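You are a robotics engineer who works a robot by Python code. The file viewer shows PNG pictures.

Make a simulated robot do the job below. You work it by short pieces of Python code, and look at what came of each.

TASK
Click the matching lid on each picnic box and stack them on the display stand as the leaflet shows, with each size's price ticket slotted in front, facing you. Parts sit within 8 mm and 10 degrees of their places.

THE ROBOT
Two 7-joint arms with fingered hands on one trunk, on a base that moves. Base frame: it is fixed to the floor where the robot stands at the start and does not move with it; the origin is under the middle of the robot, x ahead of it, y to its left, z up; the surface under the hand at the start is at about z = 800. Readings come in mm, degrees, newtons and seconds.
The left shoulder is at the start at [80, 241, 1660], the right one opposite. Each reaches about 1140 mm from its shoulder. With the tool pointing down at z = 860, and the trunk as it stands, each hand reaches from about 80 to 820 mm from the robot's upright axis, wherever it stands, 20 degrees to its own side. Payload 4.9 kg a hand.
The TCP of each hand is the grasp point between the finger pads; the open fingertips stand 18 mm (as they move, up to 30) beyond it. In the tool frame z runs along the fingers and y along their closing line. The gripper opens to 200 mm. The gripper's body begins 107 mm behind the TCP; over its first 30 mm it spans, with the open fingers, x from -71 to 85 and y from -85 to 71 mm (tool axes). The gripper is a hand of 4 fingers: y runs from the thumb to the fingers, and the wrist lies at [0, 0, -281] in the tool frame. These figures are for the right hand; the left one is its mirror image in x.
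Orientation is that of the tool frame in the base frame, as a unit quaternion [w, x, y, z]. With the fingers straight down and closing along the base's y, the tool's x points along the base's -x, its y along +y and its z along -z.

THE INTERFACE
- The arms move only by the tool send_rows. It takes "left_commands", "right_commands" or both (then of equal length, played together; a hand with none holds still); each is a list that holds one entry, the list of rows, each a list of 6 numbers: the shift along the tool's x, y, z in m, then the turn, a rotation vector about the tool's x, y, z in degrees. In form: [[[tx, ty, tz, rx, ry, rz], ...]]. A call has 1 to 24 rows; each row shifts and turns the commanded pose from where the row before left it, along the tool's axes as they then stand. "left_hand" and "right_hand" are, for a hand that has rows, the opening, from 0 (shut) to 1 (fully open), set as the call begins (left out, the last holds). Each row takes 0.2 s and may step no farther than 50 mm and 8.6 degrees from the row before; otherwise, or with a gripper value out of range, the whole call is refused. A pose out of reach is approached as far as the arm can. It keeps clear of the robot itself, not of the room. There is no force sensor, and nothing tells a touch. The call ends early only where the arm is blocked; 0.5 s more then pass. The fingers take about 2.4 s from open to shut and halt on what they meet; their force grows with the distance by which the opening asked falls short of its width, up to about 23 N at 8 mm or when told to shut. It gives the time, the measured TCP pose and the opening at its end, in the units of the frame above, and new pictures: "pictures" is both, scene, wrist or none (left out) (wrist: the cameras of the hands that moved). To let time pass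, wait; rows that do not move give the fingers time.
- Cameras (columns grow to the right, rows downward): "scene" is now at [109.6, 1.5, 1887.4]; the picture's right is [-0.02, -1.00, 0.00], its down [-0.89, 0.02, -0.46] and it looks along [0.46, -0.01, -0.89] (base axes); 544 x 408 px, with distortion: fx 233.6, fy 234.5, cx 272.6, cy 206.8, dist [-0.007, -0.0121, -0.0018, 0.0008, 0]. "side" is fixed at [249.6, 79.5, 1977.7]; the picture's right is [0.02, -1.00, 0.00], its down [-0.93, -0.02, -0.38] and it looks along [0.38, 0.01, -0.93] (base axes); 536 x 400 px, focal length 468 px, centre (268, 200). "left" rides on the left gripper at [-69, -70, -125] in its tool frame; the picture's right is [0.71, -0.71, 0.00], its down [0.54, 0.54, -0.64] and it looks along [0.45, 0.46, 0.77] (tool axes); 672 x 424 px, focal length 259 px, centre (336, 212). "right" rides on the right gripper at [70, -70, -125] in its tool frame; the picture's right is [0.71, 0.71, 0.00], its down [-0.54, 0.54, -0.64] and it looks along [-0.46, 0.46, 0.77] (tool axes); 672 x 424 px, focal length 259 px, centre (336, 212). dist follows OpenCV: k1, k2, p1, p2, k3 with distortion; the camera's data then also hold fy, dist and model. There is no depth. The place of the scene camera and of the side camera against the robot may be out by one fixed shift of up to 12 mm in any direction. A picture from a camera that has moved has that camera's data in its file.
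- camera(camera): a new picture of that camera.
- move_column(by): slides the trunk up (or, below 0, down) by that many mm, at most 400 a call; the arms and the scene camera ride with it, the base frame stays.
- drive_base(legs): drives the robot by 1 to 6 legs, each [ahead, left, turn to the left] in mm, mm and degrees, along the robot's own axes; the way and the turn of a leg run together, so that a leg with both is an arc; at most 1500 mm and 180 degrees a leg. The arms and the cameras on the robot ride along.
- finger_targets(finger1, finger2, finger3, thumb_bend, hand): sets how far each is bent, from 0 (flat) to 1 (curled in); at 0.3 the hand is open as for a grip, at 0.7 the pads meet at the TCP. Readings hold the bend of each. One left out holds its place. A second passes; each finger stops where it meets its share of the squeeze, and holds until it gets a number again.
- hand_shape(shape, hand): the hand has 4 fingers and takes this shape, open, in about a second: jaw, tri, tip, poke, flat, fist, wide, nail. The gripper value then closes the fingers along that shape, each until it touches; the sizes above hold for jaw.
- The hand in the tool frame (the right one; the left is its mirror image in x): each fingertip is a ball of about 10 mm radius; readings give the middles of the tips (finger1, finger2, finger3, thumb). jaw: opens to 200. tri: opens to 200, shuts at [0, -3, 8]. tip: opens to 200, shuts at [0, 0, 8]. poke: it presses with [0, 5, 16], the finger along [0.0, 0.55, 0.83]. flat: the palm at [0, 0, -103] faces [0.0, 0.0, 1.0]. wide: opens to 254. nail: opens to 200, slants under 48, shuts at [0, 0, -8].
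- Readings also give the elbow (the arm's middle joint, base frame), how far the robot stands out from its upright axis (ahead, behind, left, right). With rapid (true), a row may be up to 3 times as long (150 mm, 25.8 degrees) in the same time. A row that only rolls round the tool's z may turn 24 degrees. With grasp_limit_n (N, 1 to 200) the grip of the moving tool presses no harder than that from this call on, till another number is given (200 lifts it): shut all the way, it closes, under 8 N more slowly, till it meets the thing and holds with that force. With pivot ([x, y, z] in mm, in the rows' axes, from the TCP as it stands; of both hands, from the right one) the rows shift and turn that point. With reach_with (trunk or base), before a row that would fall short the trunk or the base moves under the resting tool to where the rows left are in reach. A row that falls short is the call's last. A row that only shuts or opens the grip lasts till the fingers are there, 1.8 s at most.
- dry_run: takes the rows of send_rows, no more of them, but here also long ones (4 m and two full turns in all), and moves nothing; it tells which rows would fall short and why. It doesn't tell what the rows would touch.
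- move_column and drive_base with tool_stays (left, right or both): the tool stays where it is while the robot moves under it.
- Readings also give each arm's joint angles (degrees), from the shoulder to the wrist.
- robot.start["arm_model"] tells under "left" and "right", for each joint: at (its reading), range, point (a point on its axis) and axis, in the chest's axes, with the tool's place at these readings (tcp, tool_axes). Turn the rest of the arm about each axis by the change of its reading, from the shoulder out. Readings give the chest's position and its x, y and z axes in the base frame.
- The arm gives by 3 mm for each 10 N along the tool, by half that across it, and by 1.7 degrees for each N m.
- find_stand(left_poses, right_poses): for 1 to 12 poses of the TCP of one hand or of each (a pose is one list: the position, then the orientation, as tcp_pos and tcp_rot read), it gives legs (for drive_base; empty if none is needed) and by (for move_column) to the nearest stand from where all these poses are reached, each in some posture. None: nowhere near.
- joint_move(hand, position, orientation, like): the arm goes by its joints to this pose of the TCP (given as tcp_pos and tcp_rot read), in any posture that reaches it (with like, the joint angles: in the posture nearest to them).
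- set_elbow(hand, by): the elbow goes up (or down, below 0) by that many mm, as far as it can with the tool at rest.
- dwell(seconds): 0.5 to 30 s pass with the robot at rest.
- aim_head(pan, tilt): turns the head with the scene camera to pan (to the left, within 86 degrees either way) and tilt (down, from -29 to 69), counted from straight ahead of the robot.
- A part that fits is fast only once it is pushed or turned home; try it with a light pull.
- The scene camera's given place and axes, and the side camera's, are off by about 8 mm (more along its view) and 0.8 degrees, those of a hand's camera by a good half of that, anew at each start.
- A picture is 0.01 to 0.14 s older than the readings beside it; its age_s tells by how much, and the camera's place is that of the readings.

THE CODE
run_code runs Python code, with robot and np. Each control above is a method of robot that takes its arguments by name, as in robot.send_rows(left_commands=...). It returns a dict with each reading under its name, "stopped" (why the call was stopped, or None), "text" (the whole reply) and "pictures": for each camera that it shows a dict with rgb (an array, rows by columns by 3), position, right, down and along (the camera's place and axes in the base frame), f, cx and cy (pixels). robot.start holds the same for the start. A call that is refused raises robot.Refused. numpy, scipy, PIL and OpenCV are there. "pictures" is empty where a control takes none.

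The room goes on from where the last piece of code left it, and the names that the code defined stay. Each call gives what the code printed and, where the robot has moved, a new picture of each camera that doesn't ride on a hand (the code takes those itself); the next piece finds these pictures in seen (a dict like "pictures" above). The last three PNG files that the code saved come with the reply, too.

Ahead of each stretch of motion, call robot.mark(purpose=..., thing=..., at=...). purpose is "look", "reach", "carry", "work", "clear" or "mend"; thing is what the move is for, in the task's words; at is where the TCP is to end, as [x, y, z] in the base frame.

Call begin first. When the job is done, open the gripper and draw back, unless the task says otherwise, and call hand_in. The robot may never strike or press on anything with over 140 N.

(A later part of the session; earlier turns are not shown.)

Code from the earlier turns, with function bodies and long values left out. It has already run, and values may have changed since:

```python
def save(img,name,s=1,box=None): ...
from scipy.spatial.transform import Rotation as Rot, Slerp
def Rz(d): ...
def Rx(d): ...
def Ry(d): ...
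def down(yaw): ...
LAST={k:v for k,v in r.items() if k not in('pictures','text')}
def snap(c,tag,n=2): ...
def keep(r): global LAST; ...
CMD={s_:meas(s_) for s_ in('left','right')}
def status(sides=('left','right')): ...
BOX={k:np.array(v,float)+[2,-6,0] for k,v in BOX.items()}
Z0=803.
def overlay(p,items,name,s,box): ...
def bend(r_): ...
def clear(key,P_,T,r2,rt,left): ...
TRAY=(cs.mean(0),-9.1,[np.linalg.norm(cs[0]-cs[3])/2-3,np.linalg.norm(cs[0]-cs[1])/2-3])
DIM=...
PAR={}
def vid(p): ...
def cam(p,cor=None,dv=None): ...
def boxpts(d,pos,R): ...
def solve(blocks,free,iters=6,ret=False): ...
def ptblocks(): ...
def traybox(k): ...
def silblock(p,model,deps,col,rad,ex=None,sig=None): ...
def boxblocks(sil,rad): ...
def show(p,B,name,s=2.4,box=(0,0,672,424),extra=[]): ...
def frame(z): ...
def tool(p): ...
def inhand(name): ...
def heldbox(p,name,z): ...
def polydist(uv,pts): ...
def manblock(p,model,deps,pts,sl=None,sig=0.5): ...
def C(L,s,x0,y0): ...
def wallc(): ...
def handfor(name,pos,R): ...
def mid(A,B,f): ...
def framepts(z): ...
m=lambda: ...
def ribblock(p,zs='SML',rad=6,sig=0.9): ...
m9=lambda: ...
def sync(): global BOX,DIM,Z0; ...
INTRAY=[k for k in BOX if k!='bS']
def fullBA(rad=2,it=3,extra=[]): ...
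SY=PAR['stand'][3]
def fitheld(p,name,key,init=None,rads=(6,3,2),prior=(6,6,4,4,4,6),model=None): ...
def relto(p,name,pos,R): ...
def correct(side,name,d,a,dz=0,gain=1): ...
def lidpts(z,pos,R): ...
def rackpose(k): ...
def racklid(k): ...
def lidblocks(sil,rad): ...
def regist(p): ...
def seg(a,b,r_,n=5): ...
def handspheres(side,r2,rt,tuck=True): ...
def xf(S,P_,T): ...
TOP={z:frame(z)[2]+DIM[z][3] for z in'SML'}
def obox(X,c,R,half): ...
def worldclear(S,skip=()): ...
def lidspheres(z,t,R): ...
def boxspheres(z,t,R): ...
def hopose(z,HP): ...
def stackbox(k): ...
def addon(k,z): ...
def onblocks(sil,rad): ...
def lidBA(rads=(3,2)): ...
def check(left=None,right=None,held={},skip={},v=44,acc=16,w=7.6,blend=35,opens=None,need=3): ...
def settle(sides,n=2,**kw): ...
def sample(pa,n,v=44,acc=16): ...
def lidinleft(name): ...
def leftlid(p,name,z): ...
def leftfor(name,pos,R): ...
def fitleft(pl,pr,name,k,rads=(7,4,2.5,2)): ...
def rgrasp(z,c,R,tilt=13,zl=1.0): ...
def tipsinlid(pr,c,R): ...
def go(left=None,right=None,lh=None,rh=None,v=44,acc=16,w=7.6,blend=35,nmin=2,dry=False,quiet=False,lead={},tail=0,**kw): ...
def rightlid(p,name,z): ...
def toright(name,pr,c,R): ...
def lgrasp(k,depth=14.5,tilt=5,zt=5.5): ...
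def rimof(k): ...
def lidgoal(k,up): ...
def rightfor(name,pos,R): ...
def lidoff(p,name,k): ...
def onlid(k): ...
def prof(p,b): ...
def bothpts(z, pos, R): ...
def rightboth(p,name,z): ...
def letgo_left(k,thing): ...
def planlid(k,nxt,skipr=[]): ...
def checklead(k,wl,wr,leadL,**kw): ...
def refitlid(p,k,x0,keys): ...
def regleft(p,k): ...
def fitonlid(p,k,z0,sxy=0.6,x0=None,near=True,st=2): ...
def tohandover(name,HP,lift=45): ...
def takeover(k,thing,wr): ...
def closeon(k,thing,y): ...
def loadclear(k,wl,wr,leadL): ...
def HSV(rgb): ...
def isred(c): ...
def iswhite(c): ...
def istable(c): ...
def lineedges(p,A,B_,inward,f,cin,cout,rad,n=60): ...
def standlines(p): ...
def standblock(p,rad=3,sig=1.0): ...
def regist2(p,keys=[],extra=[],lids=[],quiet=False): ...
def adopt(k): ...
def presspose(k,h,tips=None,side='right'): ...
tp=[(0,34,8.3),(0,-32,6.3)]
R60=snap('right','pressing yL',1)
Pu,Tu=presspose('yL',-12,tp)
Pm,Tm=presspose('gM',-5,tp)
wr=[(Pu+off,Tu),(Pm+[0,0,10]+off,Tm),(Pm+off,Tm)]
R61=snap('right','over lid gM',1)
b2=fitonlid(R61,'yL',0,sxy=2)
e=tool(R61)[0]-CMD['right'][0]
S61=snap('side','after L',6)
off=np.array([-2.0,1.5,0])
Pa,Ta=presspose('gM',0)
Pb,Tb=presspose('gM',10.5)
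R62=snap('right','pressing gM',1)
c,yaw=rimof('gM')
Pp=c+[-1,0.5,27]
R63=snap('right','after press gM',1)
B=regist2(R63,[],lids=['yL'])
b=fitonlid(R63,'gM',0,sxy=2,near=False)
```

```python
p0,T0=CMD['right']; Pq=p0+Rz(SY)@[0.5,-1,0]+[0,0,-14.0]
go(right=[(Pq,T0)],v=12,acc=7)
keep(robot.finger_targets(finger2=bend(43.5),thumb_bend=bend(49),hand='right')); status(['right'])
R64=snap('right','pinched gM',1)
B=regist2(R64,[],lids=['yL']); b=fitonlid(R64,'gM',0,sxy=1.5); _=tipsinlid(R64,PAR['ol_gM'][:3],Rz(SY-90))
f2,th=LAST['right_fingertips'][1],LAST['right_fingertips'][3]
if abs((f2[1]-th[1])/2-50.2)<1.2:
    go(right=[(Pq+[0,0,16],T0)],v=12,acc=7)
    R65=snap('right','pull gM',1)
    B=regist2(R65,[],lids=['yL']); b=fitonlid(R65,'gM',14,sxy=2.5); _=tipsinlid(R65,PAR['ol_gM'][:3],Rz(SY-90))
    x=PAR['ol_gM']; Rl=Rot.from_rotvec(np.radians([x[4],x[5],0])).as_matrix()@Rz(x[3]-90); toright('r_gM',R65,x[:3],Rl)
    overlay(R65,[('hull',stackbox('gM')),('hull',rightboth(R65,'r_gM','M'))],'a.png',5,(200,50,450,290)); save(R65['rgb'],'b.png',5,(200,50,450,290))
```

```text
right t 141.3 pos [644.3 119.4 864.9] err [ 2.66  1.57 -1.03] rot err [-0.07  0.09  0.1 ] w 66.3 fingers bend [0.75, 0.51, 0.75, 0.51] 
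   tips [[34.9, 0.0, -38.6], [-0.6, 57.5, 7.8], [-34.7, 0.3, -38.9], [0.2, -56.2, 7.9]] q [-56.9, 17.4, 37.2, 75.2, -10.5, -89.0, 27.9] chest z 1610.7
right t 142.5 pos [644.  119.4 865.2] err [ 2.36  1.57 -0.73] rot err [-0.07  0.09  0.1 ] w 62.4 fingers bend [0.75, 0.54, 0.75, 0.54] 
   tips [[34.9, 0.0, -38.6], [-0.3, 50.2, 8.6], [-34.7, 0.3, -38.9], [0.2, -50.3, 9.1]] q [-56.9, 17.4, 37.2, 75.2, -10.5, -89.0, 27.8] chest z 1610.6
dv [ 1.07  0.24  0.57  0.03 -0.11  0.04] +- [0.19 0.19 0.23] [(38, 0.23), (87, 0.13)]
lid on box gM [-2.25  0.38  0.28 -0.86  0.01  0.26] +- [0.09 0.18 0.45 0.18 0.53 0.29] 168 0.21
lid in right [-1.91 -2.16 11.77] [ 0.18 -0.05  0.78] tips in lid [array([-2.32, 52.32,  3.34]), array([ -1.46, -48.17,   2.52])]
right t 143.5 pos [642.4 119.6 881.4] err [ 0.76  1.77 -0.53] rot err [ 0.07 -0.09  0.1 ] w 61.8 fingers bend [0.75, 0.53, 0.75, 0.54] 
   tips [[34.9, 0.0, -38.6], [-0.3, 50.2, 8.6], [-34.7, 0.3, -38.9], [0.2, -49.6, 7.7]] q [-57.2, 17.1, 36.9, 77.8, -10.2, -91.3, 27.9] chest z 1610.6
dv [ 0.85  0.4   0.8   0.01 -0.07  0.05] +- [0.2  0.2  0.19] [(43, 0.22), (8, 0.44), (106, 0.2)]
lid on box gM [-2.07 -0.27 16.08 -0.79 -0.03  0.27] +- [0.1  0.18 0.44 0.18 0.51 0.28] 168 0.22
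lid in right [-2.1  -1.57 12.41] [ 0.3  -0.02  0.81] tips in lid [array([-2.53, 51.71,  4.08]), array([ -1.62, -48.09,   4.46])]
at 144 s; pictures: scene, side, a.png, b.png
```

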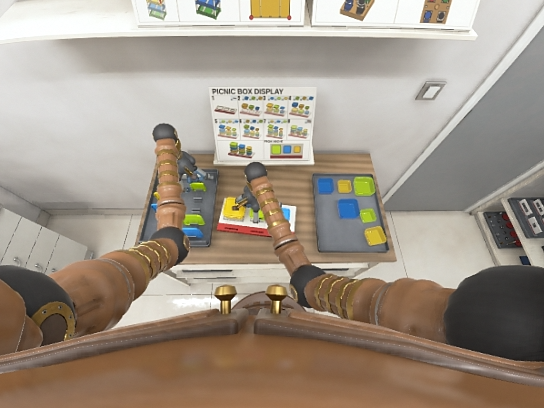

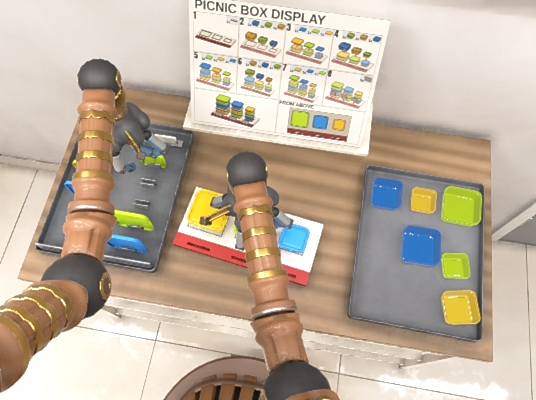

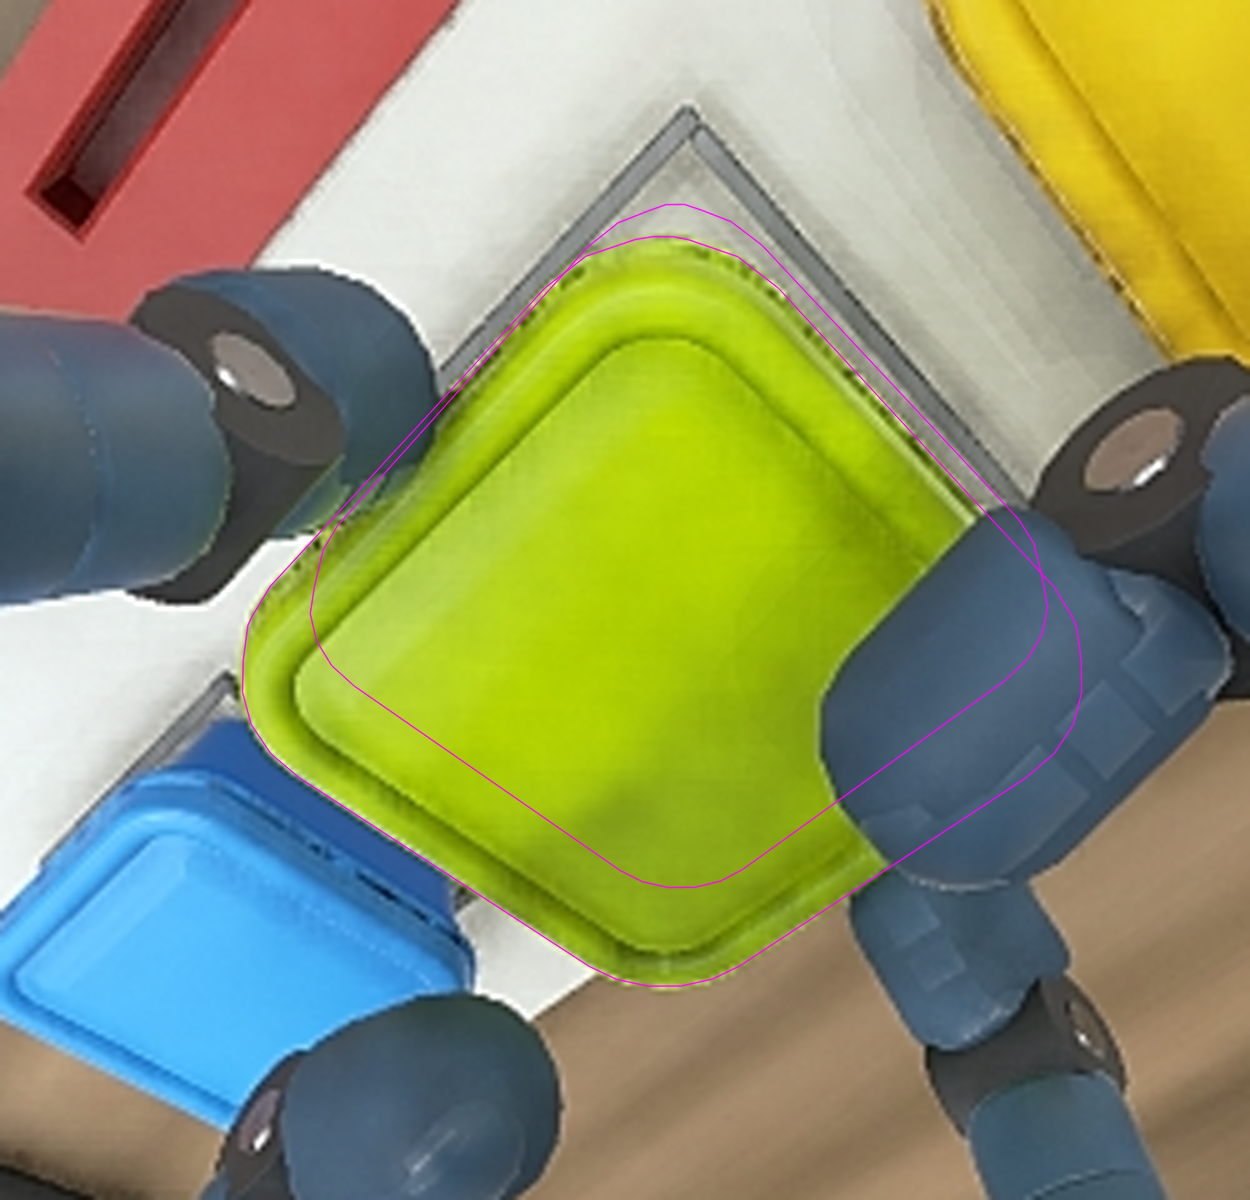

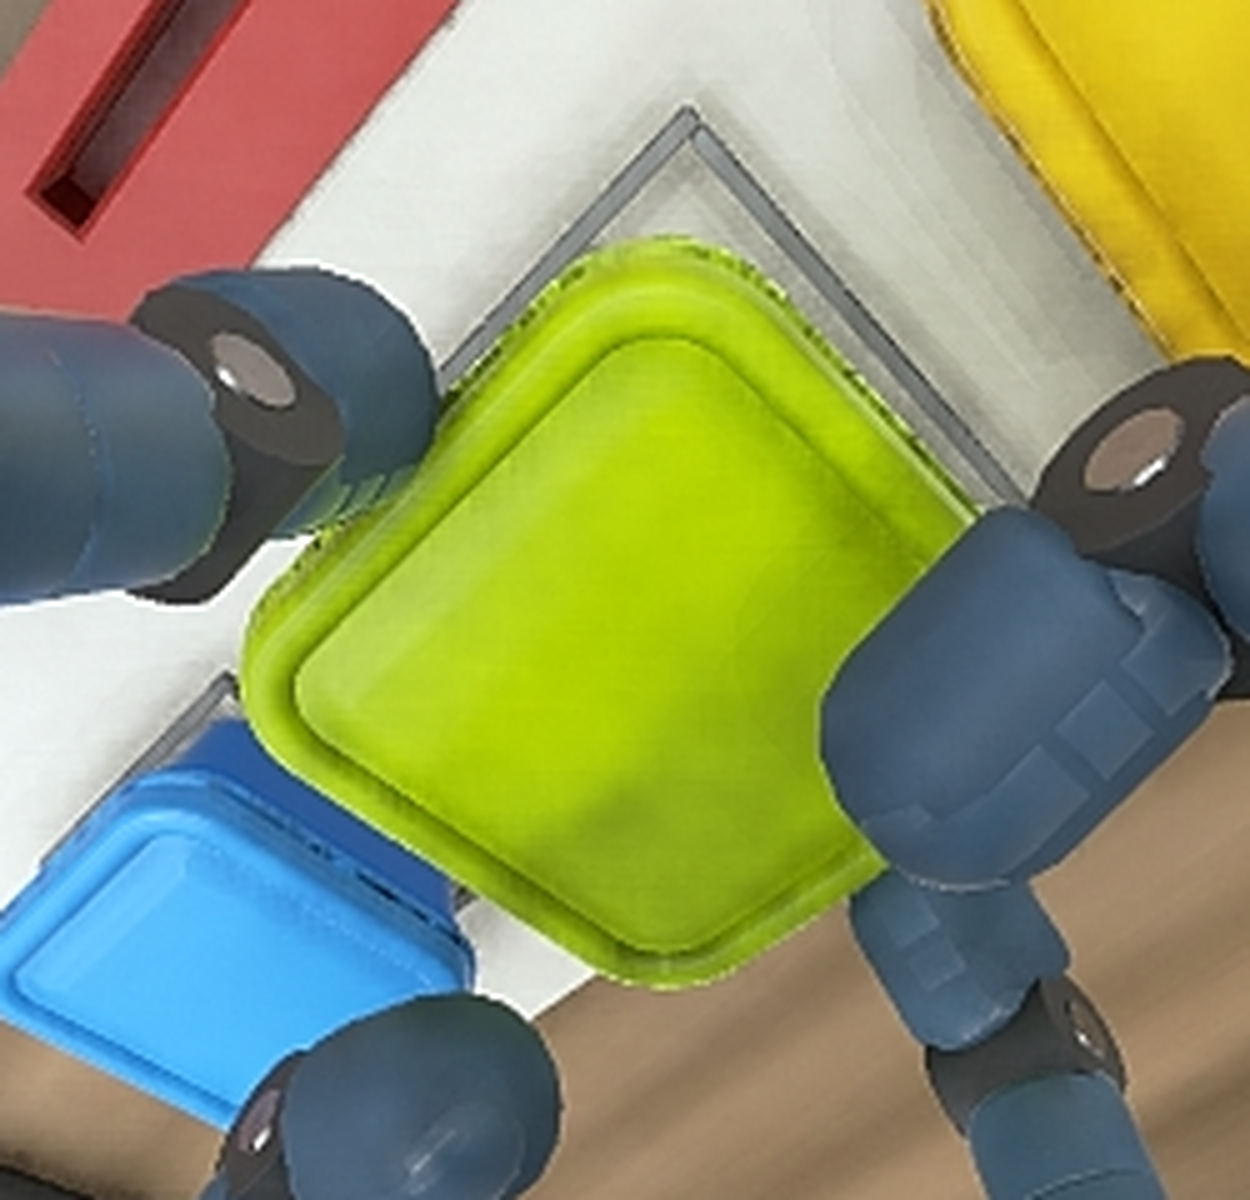

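```python
p0,T0=CMD['right']
robot.mark(purpose='work',thing='green middle box (set down after the pull)',at=(p0+[1,-1,-16.5]).round().tolist())
go(right=[(p0+[1.2,-0.8,-16.5],T0)],v=12,acc=6,tail=1)
robot.mark(purpose='clear',thing='green middle box',at=(p0+[0,0,30]).round().tolist())
keep(robot.finger_targets(finger2=bend(55),thumb_bend=bend(56),hand='right')); status(['right'])
R66=snap('right','gM down',1); B=regist2(R66,[],lids=['yL']); b=fitonlid(R66,'gM',0,sxy=3); adopt('gM'); _=tipsinlid(R66,PAR['ol_gM'][:3],Rz(SY-90))
show(R66,B+[b],'a.png',2)
b_=BOX['gS']; rim=Z0+DIM['S'][3]
for e in(0,5,8,10,12):
    pg=np.r_[b_[:2],rim+2]+Rz(b_[2])@[e,0,0]; print(e,clear('gS',pg,down(b_[2]),55,56,INTRAY))
```

```text
right t 144.5 pos [644.2 117.6 864.5] err [ 1.36  0.57 -0.93] rot err [-0.09 -0.07  0.1 ] w 61.8 fingers bend [0.75, 0.54, 0.75, 0.54] 
   tips [[34.9, 0.0, -38.6], [-0.3, 50.2, 8.6], [-34.7, 0.3, -38.9], [0.2, -49.6, 7.7]] q [-56.5, 17.4, 36.8, 75.1, -10.4, -88.9, 27.8] chest z 1610.7
right t 145.6 pos [643.2 117.5 863.8] err [ 0.36  0.47 -1.63] rot err [-0.09 -0.07  0.1 ] w 66.9 fingers bend [0.75, 0.52, 0.75, 0.51] 
   tips [[34.9, 0.0, -38.6], [0.0, 54.8, 7.5], [-34.7, 0.3, -38.9], [-0.3, -57.7, 7.8]] q [-56.5, 17.4, 36.8, 75.1, -10.4, -88.9, 27.8] chest z 1610.6
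dv [-0.39 -0.63  0.15 -0.01 -0.04  0.03] +- [0.19 0.18 0.22] [(43, 0.22), (86, 0.19)]
lid on box gM [-2.92 -0.51  0.47 -0.62 -0.12  0.28] +- [0.08 0.16 0.39 0.17 0.47 0.26] 191 0.21
gM off its frame by [-3.69  0.85 -0.3   0.88]
lid in right [-0.39 -2.87 10.78] [0.09 0.07 0.76] tips in lid [array([-1.16, 57.66,  3.37]), array([  0.64, -54.83,   2.89])]
0 {'f2': ('bL', 23.2, 'tray', 62.7), 'th': ('yM', -8.5, 'tray', 48.3)}
5 {'f2': ('bL', 22.6, 'tray', 63.3), 'th': ('yM', -5.0, 'tray', 49.0)}
8 {'f2': ('bL', 22.5, 'tray', 63.7), 'th': ('yM', -2.4, 'tray', 49.4)}
10 {'f2': ('bL', 22.4, 'tray', 64.0), 'th': ('yM', -0.8, 'tray', 49.6)}
12 {'f2': ('bL', 22.4, 'tray', 64.2), 'th': ('yM', 0.9, 'tray', 49.9)}
at 146 s; pictures: scene, side, a.png
```

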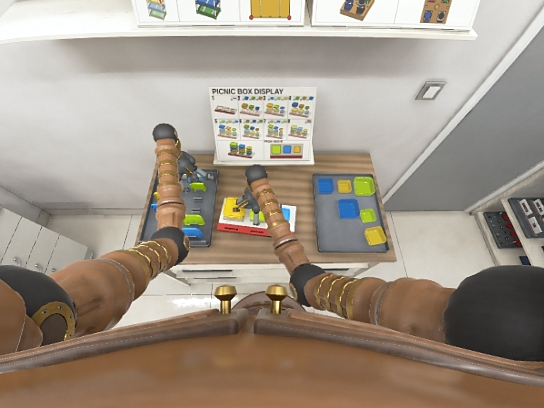

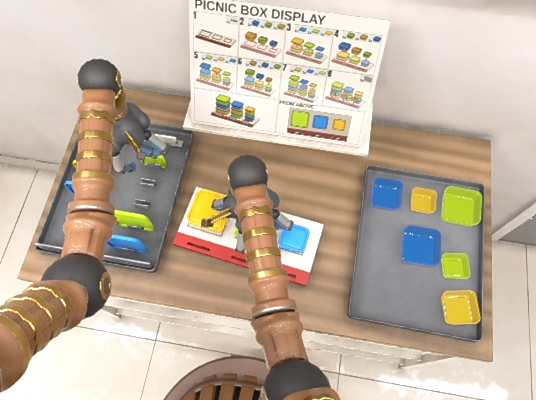

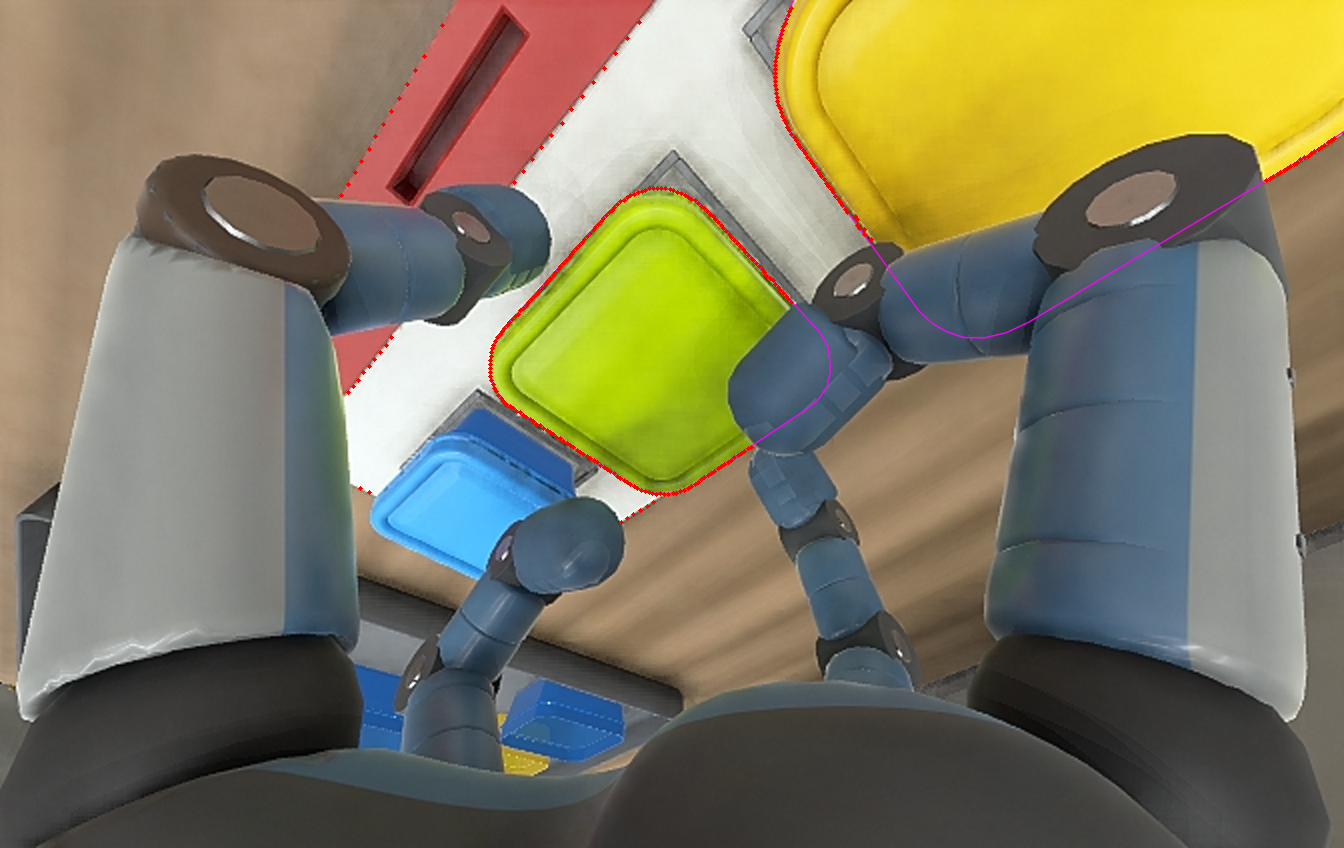

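```python
b_=BOX['yM']; rim=Z0+DIM['M'][3]; print(TRAY)
for e in(-6,-4,-2,0,2):
    pg=np.r_[b_[:2],rim+2]+Rz(b_[2])@[e,0,0]; print(e,clear('yM',pg,down(b_[2]),55,57.7,INTRAY))
for tl in(-8,8):
    pg=np.r_[b_[:2],rim+2]; print('tilt',tl,clear('yM',pg,down(b_[2])@Rx(tl),55,57.7,INTRAY))
print('sideways',clear('yM',pg,down(b_[2]+90),55,57.7,INTRAY))
rest=[k for k in INTRAY if k!='yM']
b_=BOX['gS']; print('gS',clear('gS',np.r_[b_[:2],Z0+DIM['S'][3]+2],down(b_[2]),55,55,rest))
b_=BOX['bL']; print('bL',clear('bL',np.r_[b_[:2],Z0+DIM['L'][3]+2],down(b_[2]),62,62,rest))
overlay(seen['side']|{'cam':'side','id':vid(S61)},[('hull',traybox(k)) for k in INTRAY],'a.png',5,(340,150,510,350))
```

```text
(array([ 598.89, -310.84,  825.  ]), -9.1, [np.float64(206.67705126624818), np.float64(156.03869536031428)])
-6 {'f2': ('gS', 8.1, 'tray', 52.9), 'th': ('gS', 125.3, 'tray', -2.1)}
-4 {'f2': ('gS', 6.5, 'tray', 53.3), 'th': ('gS', 123.3, 'tray', -1.3)}
-2 {'f2': ('gS', 4.8, 'tray', 53.7), 'th': ('gS', 121.3, 'tray', -0.2)}
0 {'f2': ('gS', 3.0, 'tray', 54.0), 'th': ('gS', 119.3, 'tray', 1.2)}
2 {'f2': ('gS', 1.4, 'tray', 54.4), 'th': ('gS', 117.3, 'tray', 2.7)}
tilt -8 {'f2': ('gS', 7.2, 'tray', 55.6), 'th': ('gS', 117.6, 'tray', -2.6)}
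tilt 8 {'f2': ('gS', -2.2, 'tray', 53.2), 'th': ('gS', 120.0, 'tray', 7.5)}
sideways {'f2': ('gS', 72.0, 'tray', 44.7), 'th': ('gS', 65.9, 'tray', -2.2)}
gS {'f2': ('bL', 23.2, 'tray', 62.7), 'th': ('bL', 62.1, 'tray', 48.5)}
bL {'f2': ('yS', 20.5, 'tray', 125.4), 'th': ('gS', 49.8, 'tray', 122.5)}
at 146 s; pictures: a.png
```

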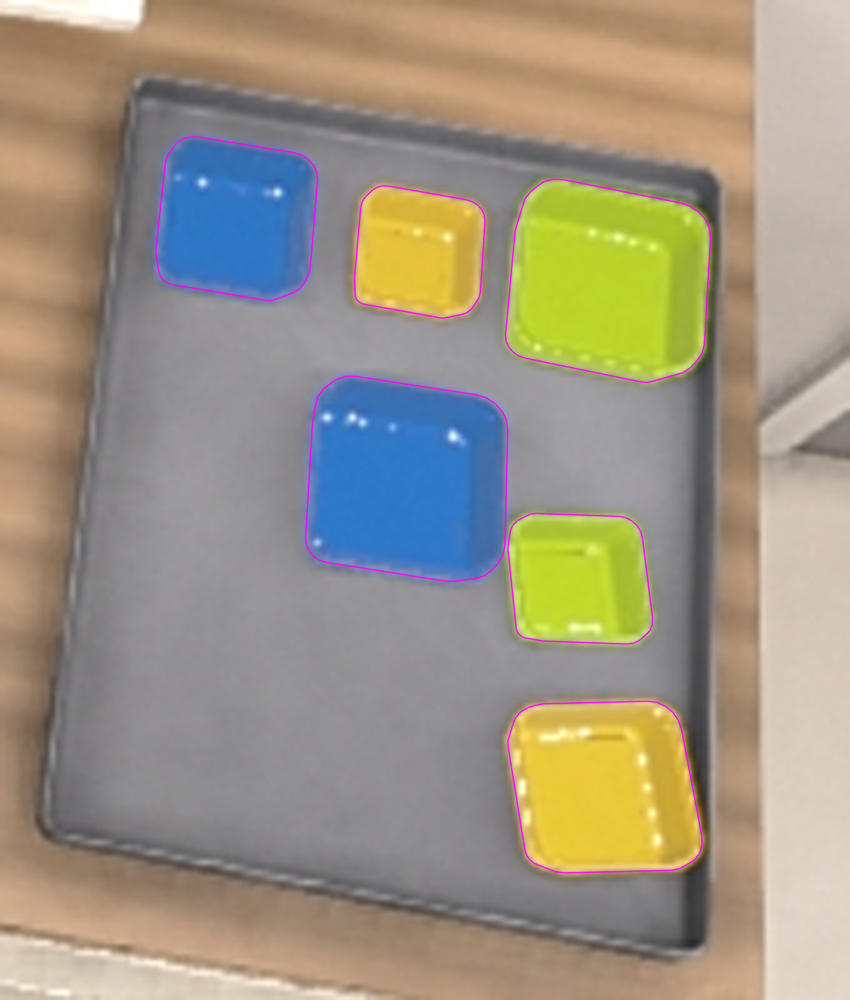

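```python
def regtray(p):
    for rad in(2.5,1.8):
        B=boxblocks([(p,k) for k in INTRAY],rad); sd=solve(B,[vid(p)],4)
    e=tool(p)[0]-CMD['right'][0]; print('dv',PAR[vid(p)],[(len(b[0].e),float(np.median(np.abs(b[0]())).round(2))) for b in B],'tool-cmd',e); return B,e
b_=BOX['yM']; rim=Z0+DIM['M'][3]; pg=np.r_[b_[:2],rim+4]; Tg_=down(b_[2]); p0,T0=CMD['right']
wr=[(p0+[0,0,48],T0),(pg+[25,35,72],mid(T0,Tg_,0.9)),(pg+[0,0,22],Tg_)]
lead={'right':[(p0+[0,0,12],T0)]}
ok=check(right=wr,skip={'right':['M']},blend=22) and go(right=wr,blend=22,lead=lead,dry=True)
if ok:
    robot.mark(purpose='reach',thing='yellow middle picnic box',at=pg.round().tolist())
    go(right=wr,blend=22,lead=lead,tail=1)
    R67=snap('right','pre yM',1); B,e=regtray(R67); show(R67,B,'a.png',2)
```

```text
16 rows {'right': (12.6, 'box_yM', 16), 'hands': (148.4, '((72), (57))', 2)}
17 rows: in reach
right t 150.1 pos [ 446.3 -388.8  866.6] err [2.93 0.43 1.24] rot err [-0.    0.16 -0.07] w 67.0 fingers bend [0.75, 0.52, 0.75, 0.51] 
   tips [[34.9, 0.0, -38.6], [0.0, 54.8, 7.5], [-34.7, 0.3, -38.9], [0.6, -56.2, 7.8]] q [-24.0, 0.6, 57.7, 93.3, -0.5, -93.5, -45.4] chest z 1611.6
dv [ 1.12 -0.26 -0.88 -0.06 -0.   -0.09] [(19, 0.11), (59, 0.14), (71, 0.31), (75, 0.12), (157, 0.11)] tool-cmd [ 3.27  0.77 -0.31]
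at 150 s; pictures: scene, side, a.png
```

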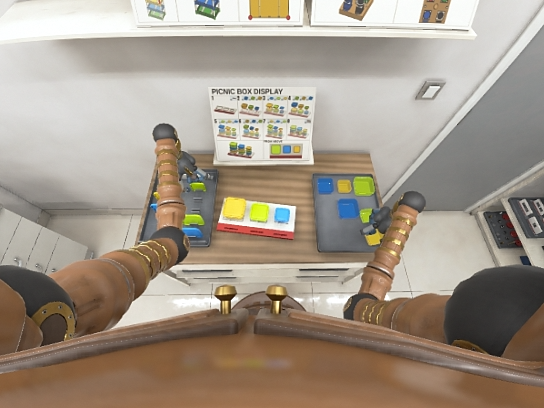

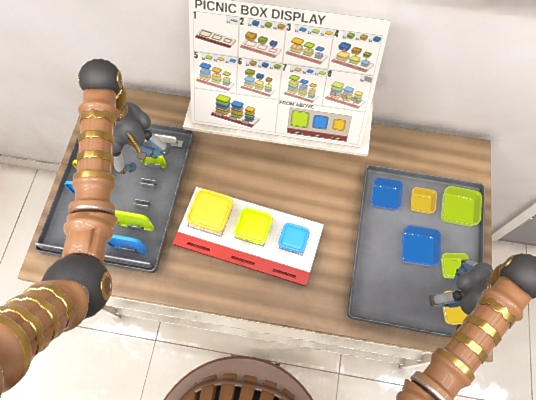

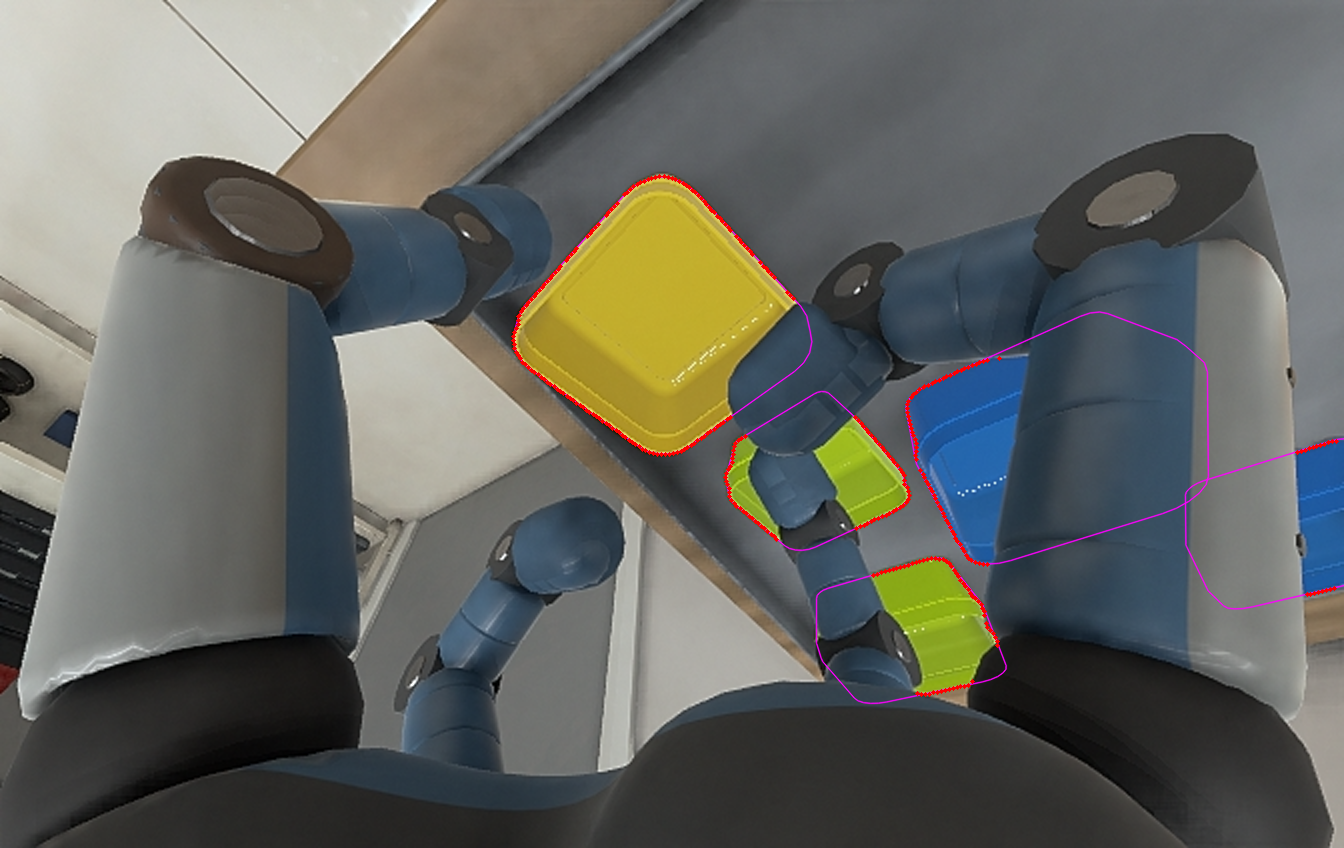

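```python
BELOW={'gS':'bS','yM':'gM','bL':'yL','yS':'gS','bM':'yM','gL':'bL'}
NAME={k:'%s %s'%({'b':'blue','g':'green','y':'yellow'}[k[0]],{'S':'small','M':'middle','L':'large'}[k[1]]) for k in 'bS gM yL gS yM bL yS bM gL'.split()}
SEAT=[2.5]
def boxgoal(k,bias=1.0):
    c,yaw=rimof(BELOW[k]); d=frame(k[1])[:2]-c[:2]; d=d*min(1,bias/max(np.linalg.norm(d),1e-6))
    return np.r_[c[:2]+d,c[2]+SEAT[0]],Rz(0.5*(yaw+SY))
def pinchbox(k,y=0):
    rc=DIM[k[1]][0]+9.7
    keep(robot.finger_targets(finger2=bend(rc+y-7.4),thumb_bend=bend(rc-y-2.0),hand='right')); status(['right'])
    p=snap('right','grip '+k,1); bh=fitheld(p,'h_'+k,k,[0,y,DIM[k[1]][3]+4,0,0,0])
    f2,th=LAST['right_fingertips'][1],LAST['right_fingertips'][3]; print('half width',(f2[1]-th[1])/2,'want',rc); show(p,[bh],'a.png',2)
    return abs((f2[1]-th[1])/2-rc)<1.8
def carrybox(k,up=10,hi=None,via=None):
    pos,R=boxgoal(k); Pp,Tp=handfor('h_'+k,pos+[0,0,up],R); p0,T0=CMD['right']; t,Ro=inhand('h_'+k)
    hi=hi or max([TOP[z] for z in 'SML'[:'SML'.index(k[1])+1]])+t[2]+24
    u=np.r_[Pp[:2]-p0[:2],0]; u/=np.linalg.norm(u)
    wr=[(p0+[0,0,56],T0),(np.r_[(p0+u*90)[:2],hi],mid(T0,Tp,0.3))]+([(np.r_[via,hi],mid(T0,Tp,0.6))] if via is not None else [])+[(np.r_[Pp[:2],hi],Tp),(Pp,Tp)]
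    if k in INTRAY: INTRAY.remove(k)
    ok=check(right=wr,held={'right':boxspheres(k[1],t,Ro)},blend=16,need=2) and go(right=wr,blend=16,dry=True)
    return ok,wr
go(right=[(pg+[-2.0,-0.5,0],Tg_)],acc=8)
if pinchbox('yM'):
    ok,wr=carrybox('yM'); print(ok,[w[0] for w in wr])
```

```text
right t 151.7 pos [ 444.  -389.6  842.9] err [ 2.63  0.13 -0.46] rot err [-0.    0.16 -0.07] w 67.0 fingers bend [0.75, 0.52, 0.75, 0.51] 
   tips [[34.9, 0.0, -38.6], [0.0, 54.8, 7.5], [-34.7, 0.3, -38.9], [0.6, -56.2, 7.8]] q [-23.4, 0.9, 57.7, 90.0, -0.8, -90.3, -45.9] chest z 1611.6
right t 153.0 pos [ 443.9 -389.6  843. ] err [ 2.53  0.13 -0.36] rot err [-0.    0.16 -0.07] w 61.2 fingers bend [0.75, 0.57, 0.75, 0.55] 
   tips [[34.9, 0.0, -38.6], [1.0, 43.1, 9.7], [-34.7, 0.3, -38.9], [0.6, -48.9, 8.0]] q [-23.4, 0.9, 57.7, 90.0, -0.8, -90.3, -45.9] chest z 1611.6
h_yM [ 0.94 -3.46 39.25  2.04  1.45  1.35] +- [0.36 0.19 0.41 0.31 0.5  0.26] n 145 med res 0.4
half width 46.0 want 48.94370328011381
at 153 s; pictures: scene, side, a.png
```

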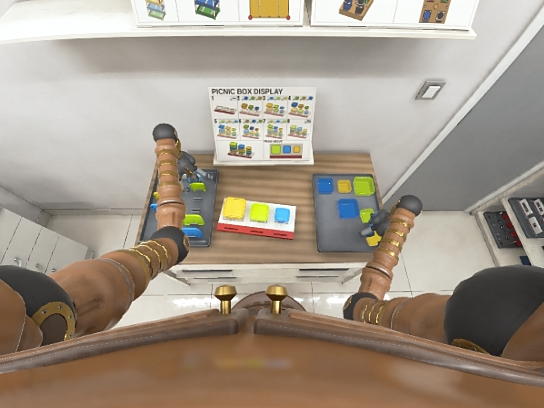

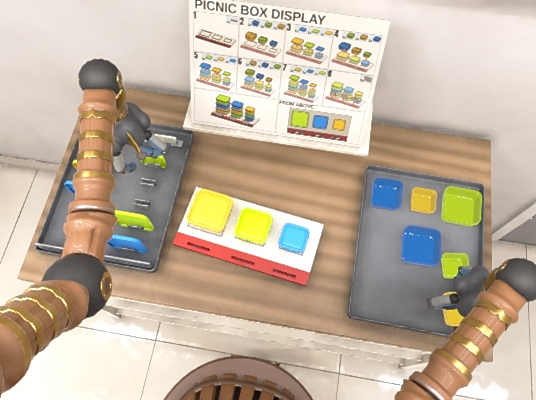

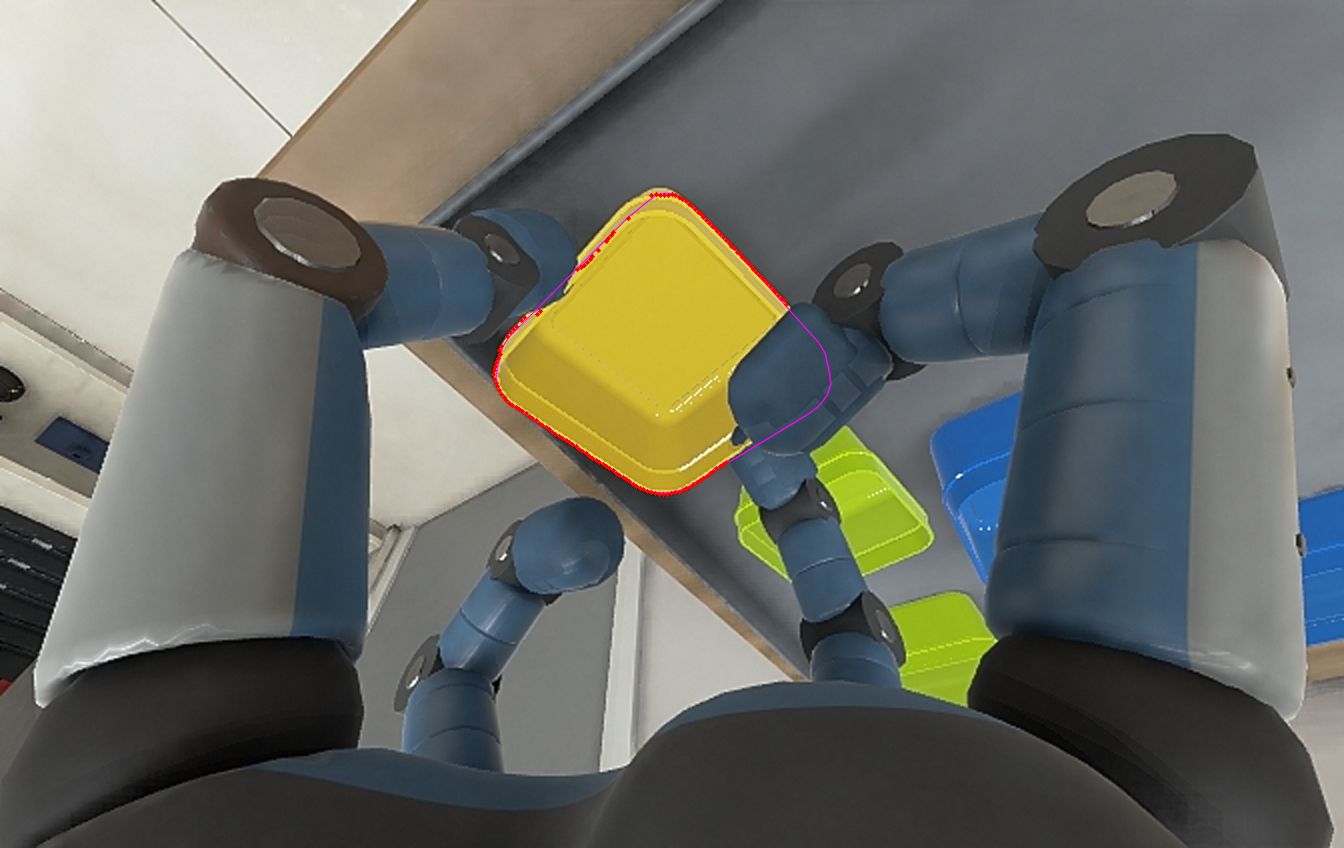

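```python
keep(robot.finger_targets(finger2=bend(37),hand='right')); status(['right'])
R68=snap('right','grip yM',1); bh=fitheld(R68,'h_yM','yM',[0.5,-3.5,40.5,0,0,0],rads=(7,4,2)); show(R68,[bh],'a.png',4,(200,50,450,290))
def pinchbox(k,y=0):
    rc=DIM[k[1]][0]+6.6
    keep(robot.finger_targets(finger2=bend(rc+y-7.0),thumb_bend=bend(rc-y-0.5),hand='right')); status(['right'])
    f2,th=LAST['right_fingertips'][1],LAST['right_fingertips'][3]
    p=snap('right','grip '+k,1); bh=fitheld(p,'h_'+k,k,[0,(f2[1]+th[1])/2,DIM[k[1]][3]+4,0,0,0],rads=(7,4,2))
    print('half width',(f2[1]-th[1])/2,'want',rc); show(p,[bh],'a.png',4,(200,50,450,290))
    return abs((f2[1]-th[1])/2-rc)<1.8
ok,wr=carrybox('yM'); print(ok,[w[0] for w in wr])
```

```text
right t 153.9 pos [ 444.  -389.5  843.3] err [ 2.63  0.23 -0.06] rot err [-0.08  0.08 -0.07] w 61.0 fingers bend [0.75, 0.57, 0.75, 0.54] 
   tips [[34.9, 0.0, -38.6], [-0.3, 42.5, 10.0], [-34.7, 0.3, -38.9], [0.6, -48.9, 8.0]] q [-23.4, 0.8, 57.7, 90.0, -0.7, -90.3, -45.9] chest z 1611.6
h_yM [-1.29 -3.83 40.94  0.26 -0.99  0.27] +- [0.45 0.19 0.45 0.29 0.61 0.18] n 156 med res 0.05
16 rows {'right': (19.8, 'box_gS', 0.5), 'hands': (141.9, '((72), (57))', 16), 'right load': (8.0, 'stackM', 16)}
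16 rows: in reach
True [array([ 441.37, -389.73,  899.36]), array([ 475.2 , -306.33,  921.87]), array([646.92, 116.93, 921.87]), array([646.92, 116.93, 906.4 ])]
at 154 s; pictures: scene, side, a.png
```

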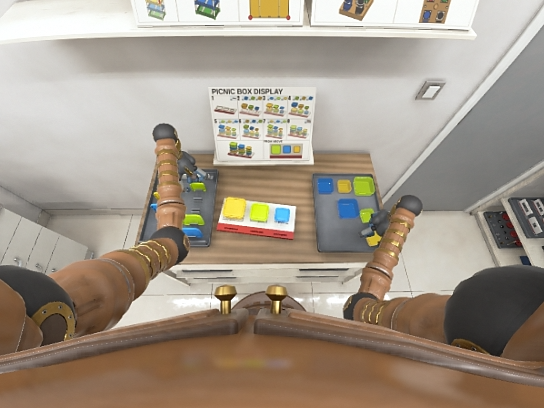

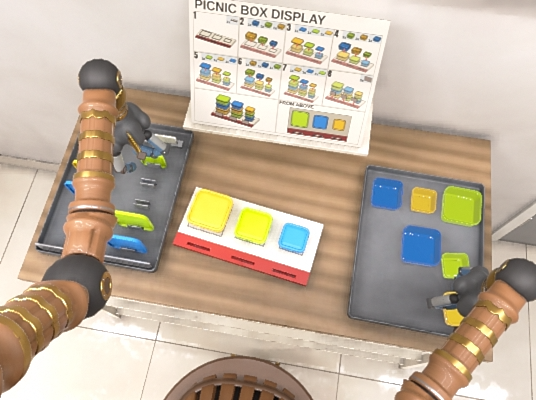

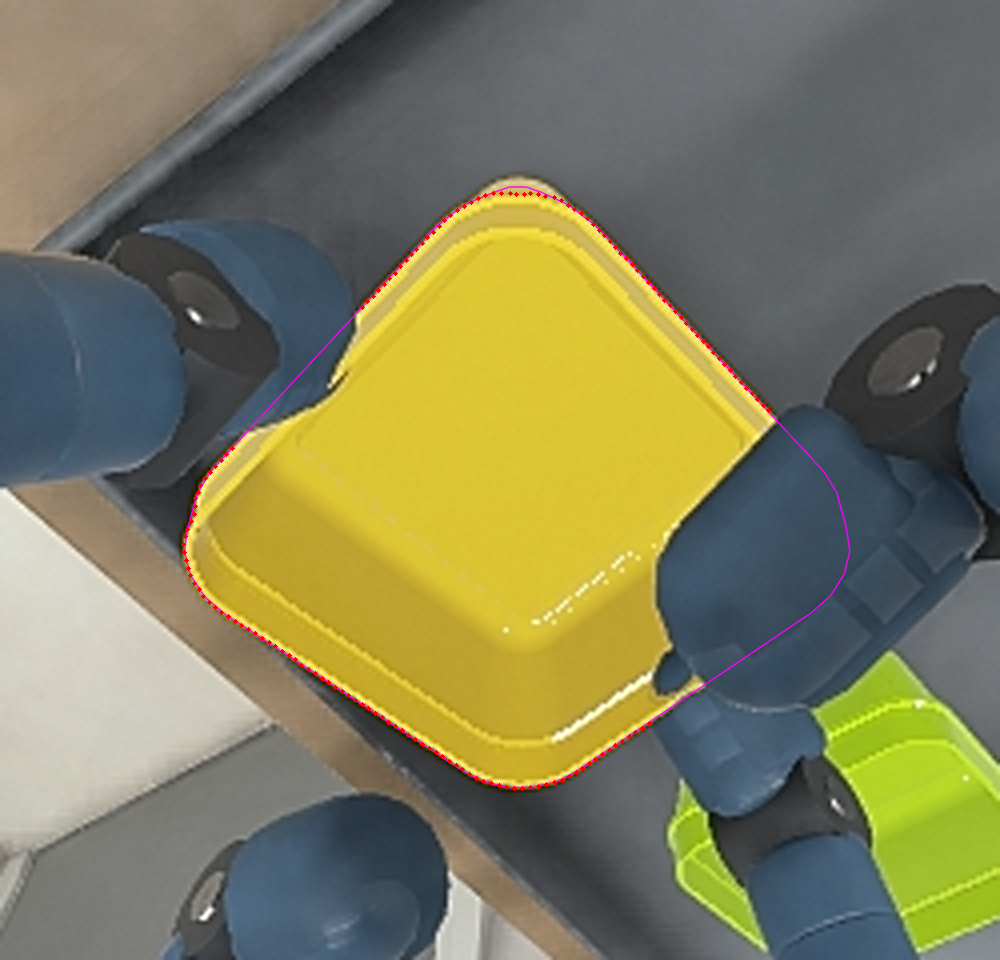

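```python
def boxoff(p,k,lids):
    B=regist2(p,[],lids=lids); bh=fitheld(p,'h_'+k,k,rads=(3,2),prior=(1.5,1.5,1.5,2,3,1.5)); pos,R=boxgoal(k); d,a=relto(p,'h_'+k,pos,R)
    show(p,B+[bh],'a.png',2.2,extra=[('hull',onlid(BELOW[k]))]); return d,a
robot.mark(purpose='carry',thing='yellow middle picnic box',at=(wr[-1][0]-[0,0,10]).round().tolist())
go(right=wr,blend=16,tail=2)
R69=snap('right','preplace yM',1); d,a=boxoff(R69,'yM',['gM','yL','bS'])
```

```text
right t 158.4 pos [645.4 115.2 905.3] err [-1.52 -1.73 -1.1 ] rot err [-0.19  0.19  0.31] w 60.9 fingers bend [0.75, 0.57, 0.75, 0.54] 
   tips [[34.9, 0.0, -38.6], [-0.3, 42.5, 10.0], [-34.7, 0.3, -38.9], [0.6, -48.9, 8.0]] q [-48.7, 15.5, 25.6, 81.6, -6.0, -94.9, 29.7] chest z 1610.2
dv [ 1.09  0.08  0.2  -0.12 -0.04  0.06] +- [0.22 0.17 0.15] [(45, 0.3), (90, 0.22), (155, 0.22), (88, 0.22)]
h_yM [-1.58 -4.44 41.43 -0.2   2.21  0.26] +- [0.43 0.21 0.47 0.4  1.13 0.34] n 101 med res 0.2
held - goal [ 0.76 -1.39  9.35] [ 2.61 -1.1   0.43] tool-cmd [ 1.6  -1.02 -0.18]
at 158 s; pictures: scene, side, a.png
```

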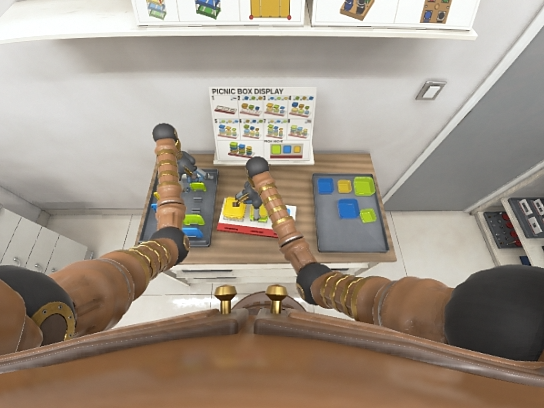

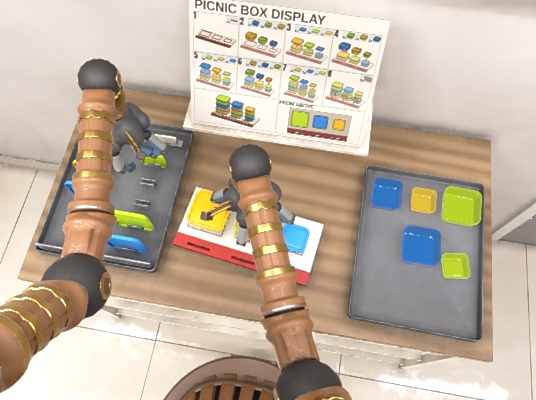

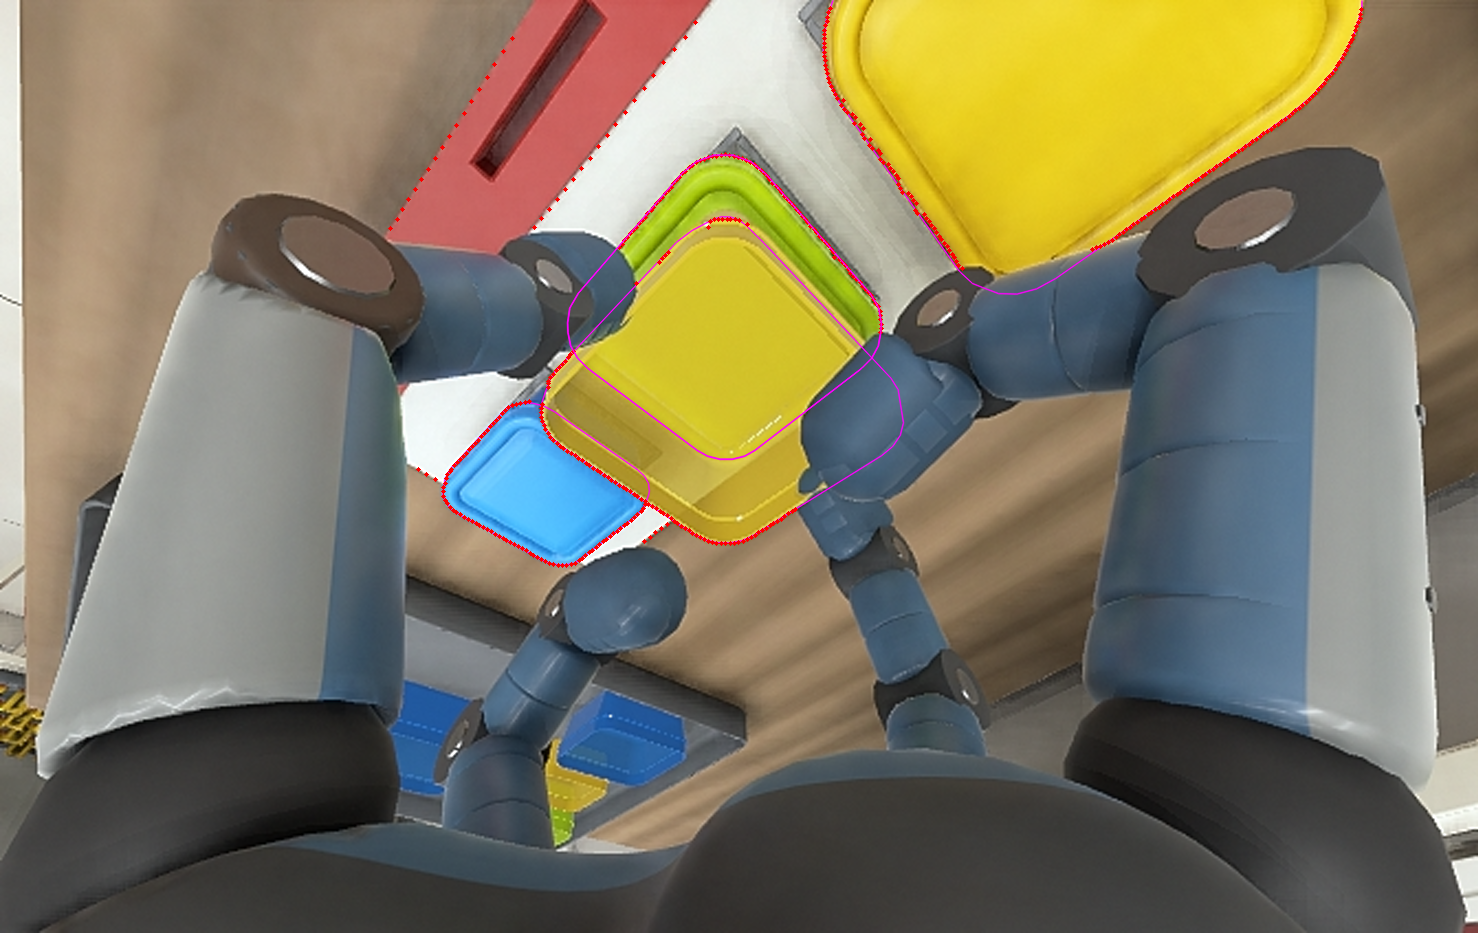

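```python
p0,T0=CMD['right']
go(right=[(p0-d*[0.7,0.7,0]+[0,0,-d[2]-0.6],T0)],acc=4,tail=1)
R70=snap('right','set yM',1); d,a=boxoff(R70,'yM',['gM','yL','bS'])
```

```text
right t 159.3 pos [646.5 118.7 897.3] err [0.11 0.8  0.84] rot err [-0.12  0.09  0.31] w 61.0 fingers bend [0.75, 0.57, 0.75, 0.54] 
   tips [[34.9, 0.0, -38.6], [-2.4, 42.3, 10.2], [-34.7, 0.3, -38.9], [0.6, -48.9, 8.0]] q [-48.8, 15.5, 25.5, 80.3, -6.1, -93.5, 30.1] chest z 1610.3
dv [ 1.5   0.57 -0.88 -0.11 -0.02  0.04] +- [0.21 0.16 0.14] [(44, 0.29), (86, 0.18), (120, 0.26), (86, 0.22)]
h_yM [-2.71 -4.73 39.85 -0.21  0.68  0.45] +- [0.42 0.22 0.43 0.39 1.17 0.32] n 103 med res 0.14
held - goal [0.22 0.46 1.29] [ 1.07 -0.88  0.19] tool-cmd [2.04 0.92 0.17]
at 159 s; pictures: scene, side, a.png
```

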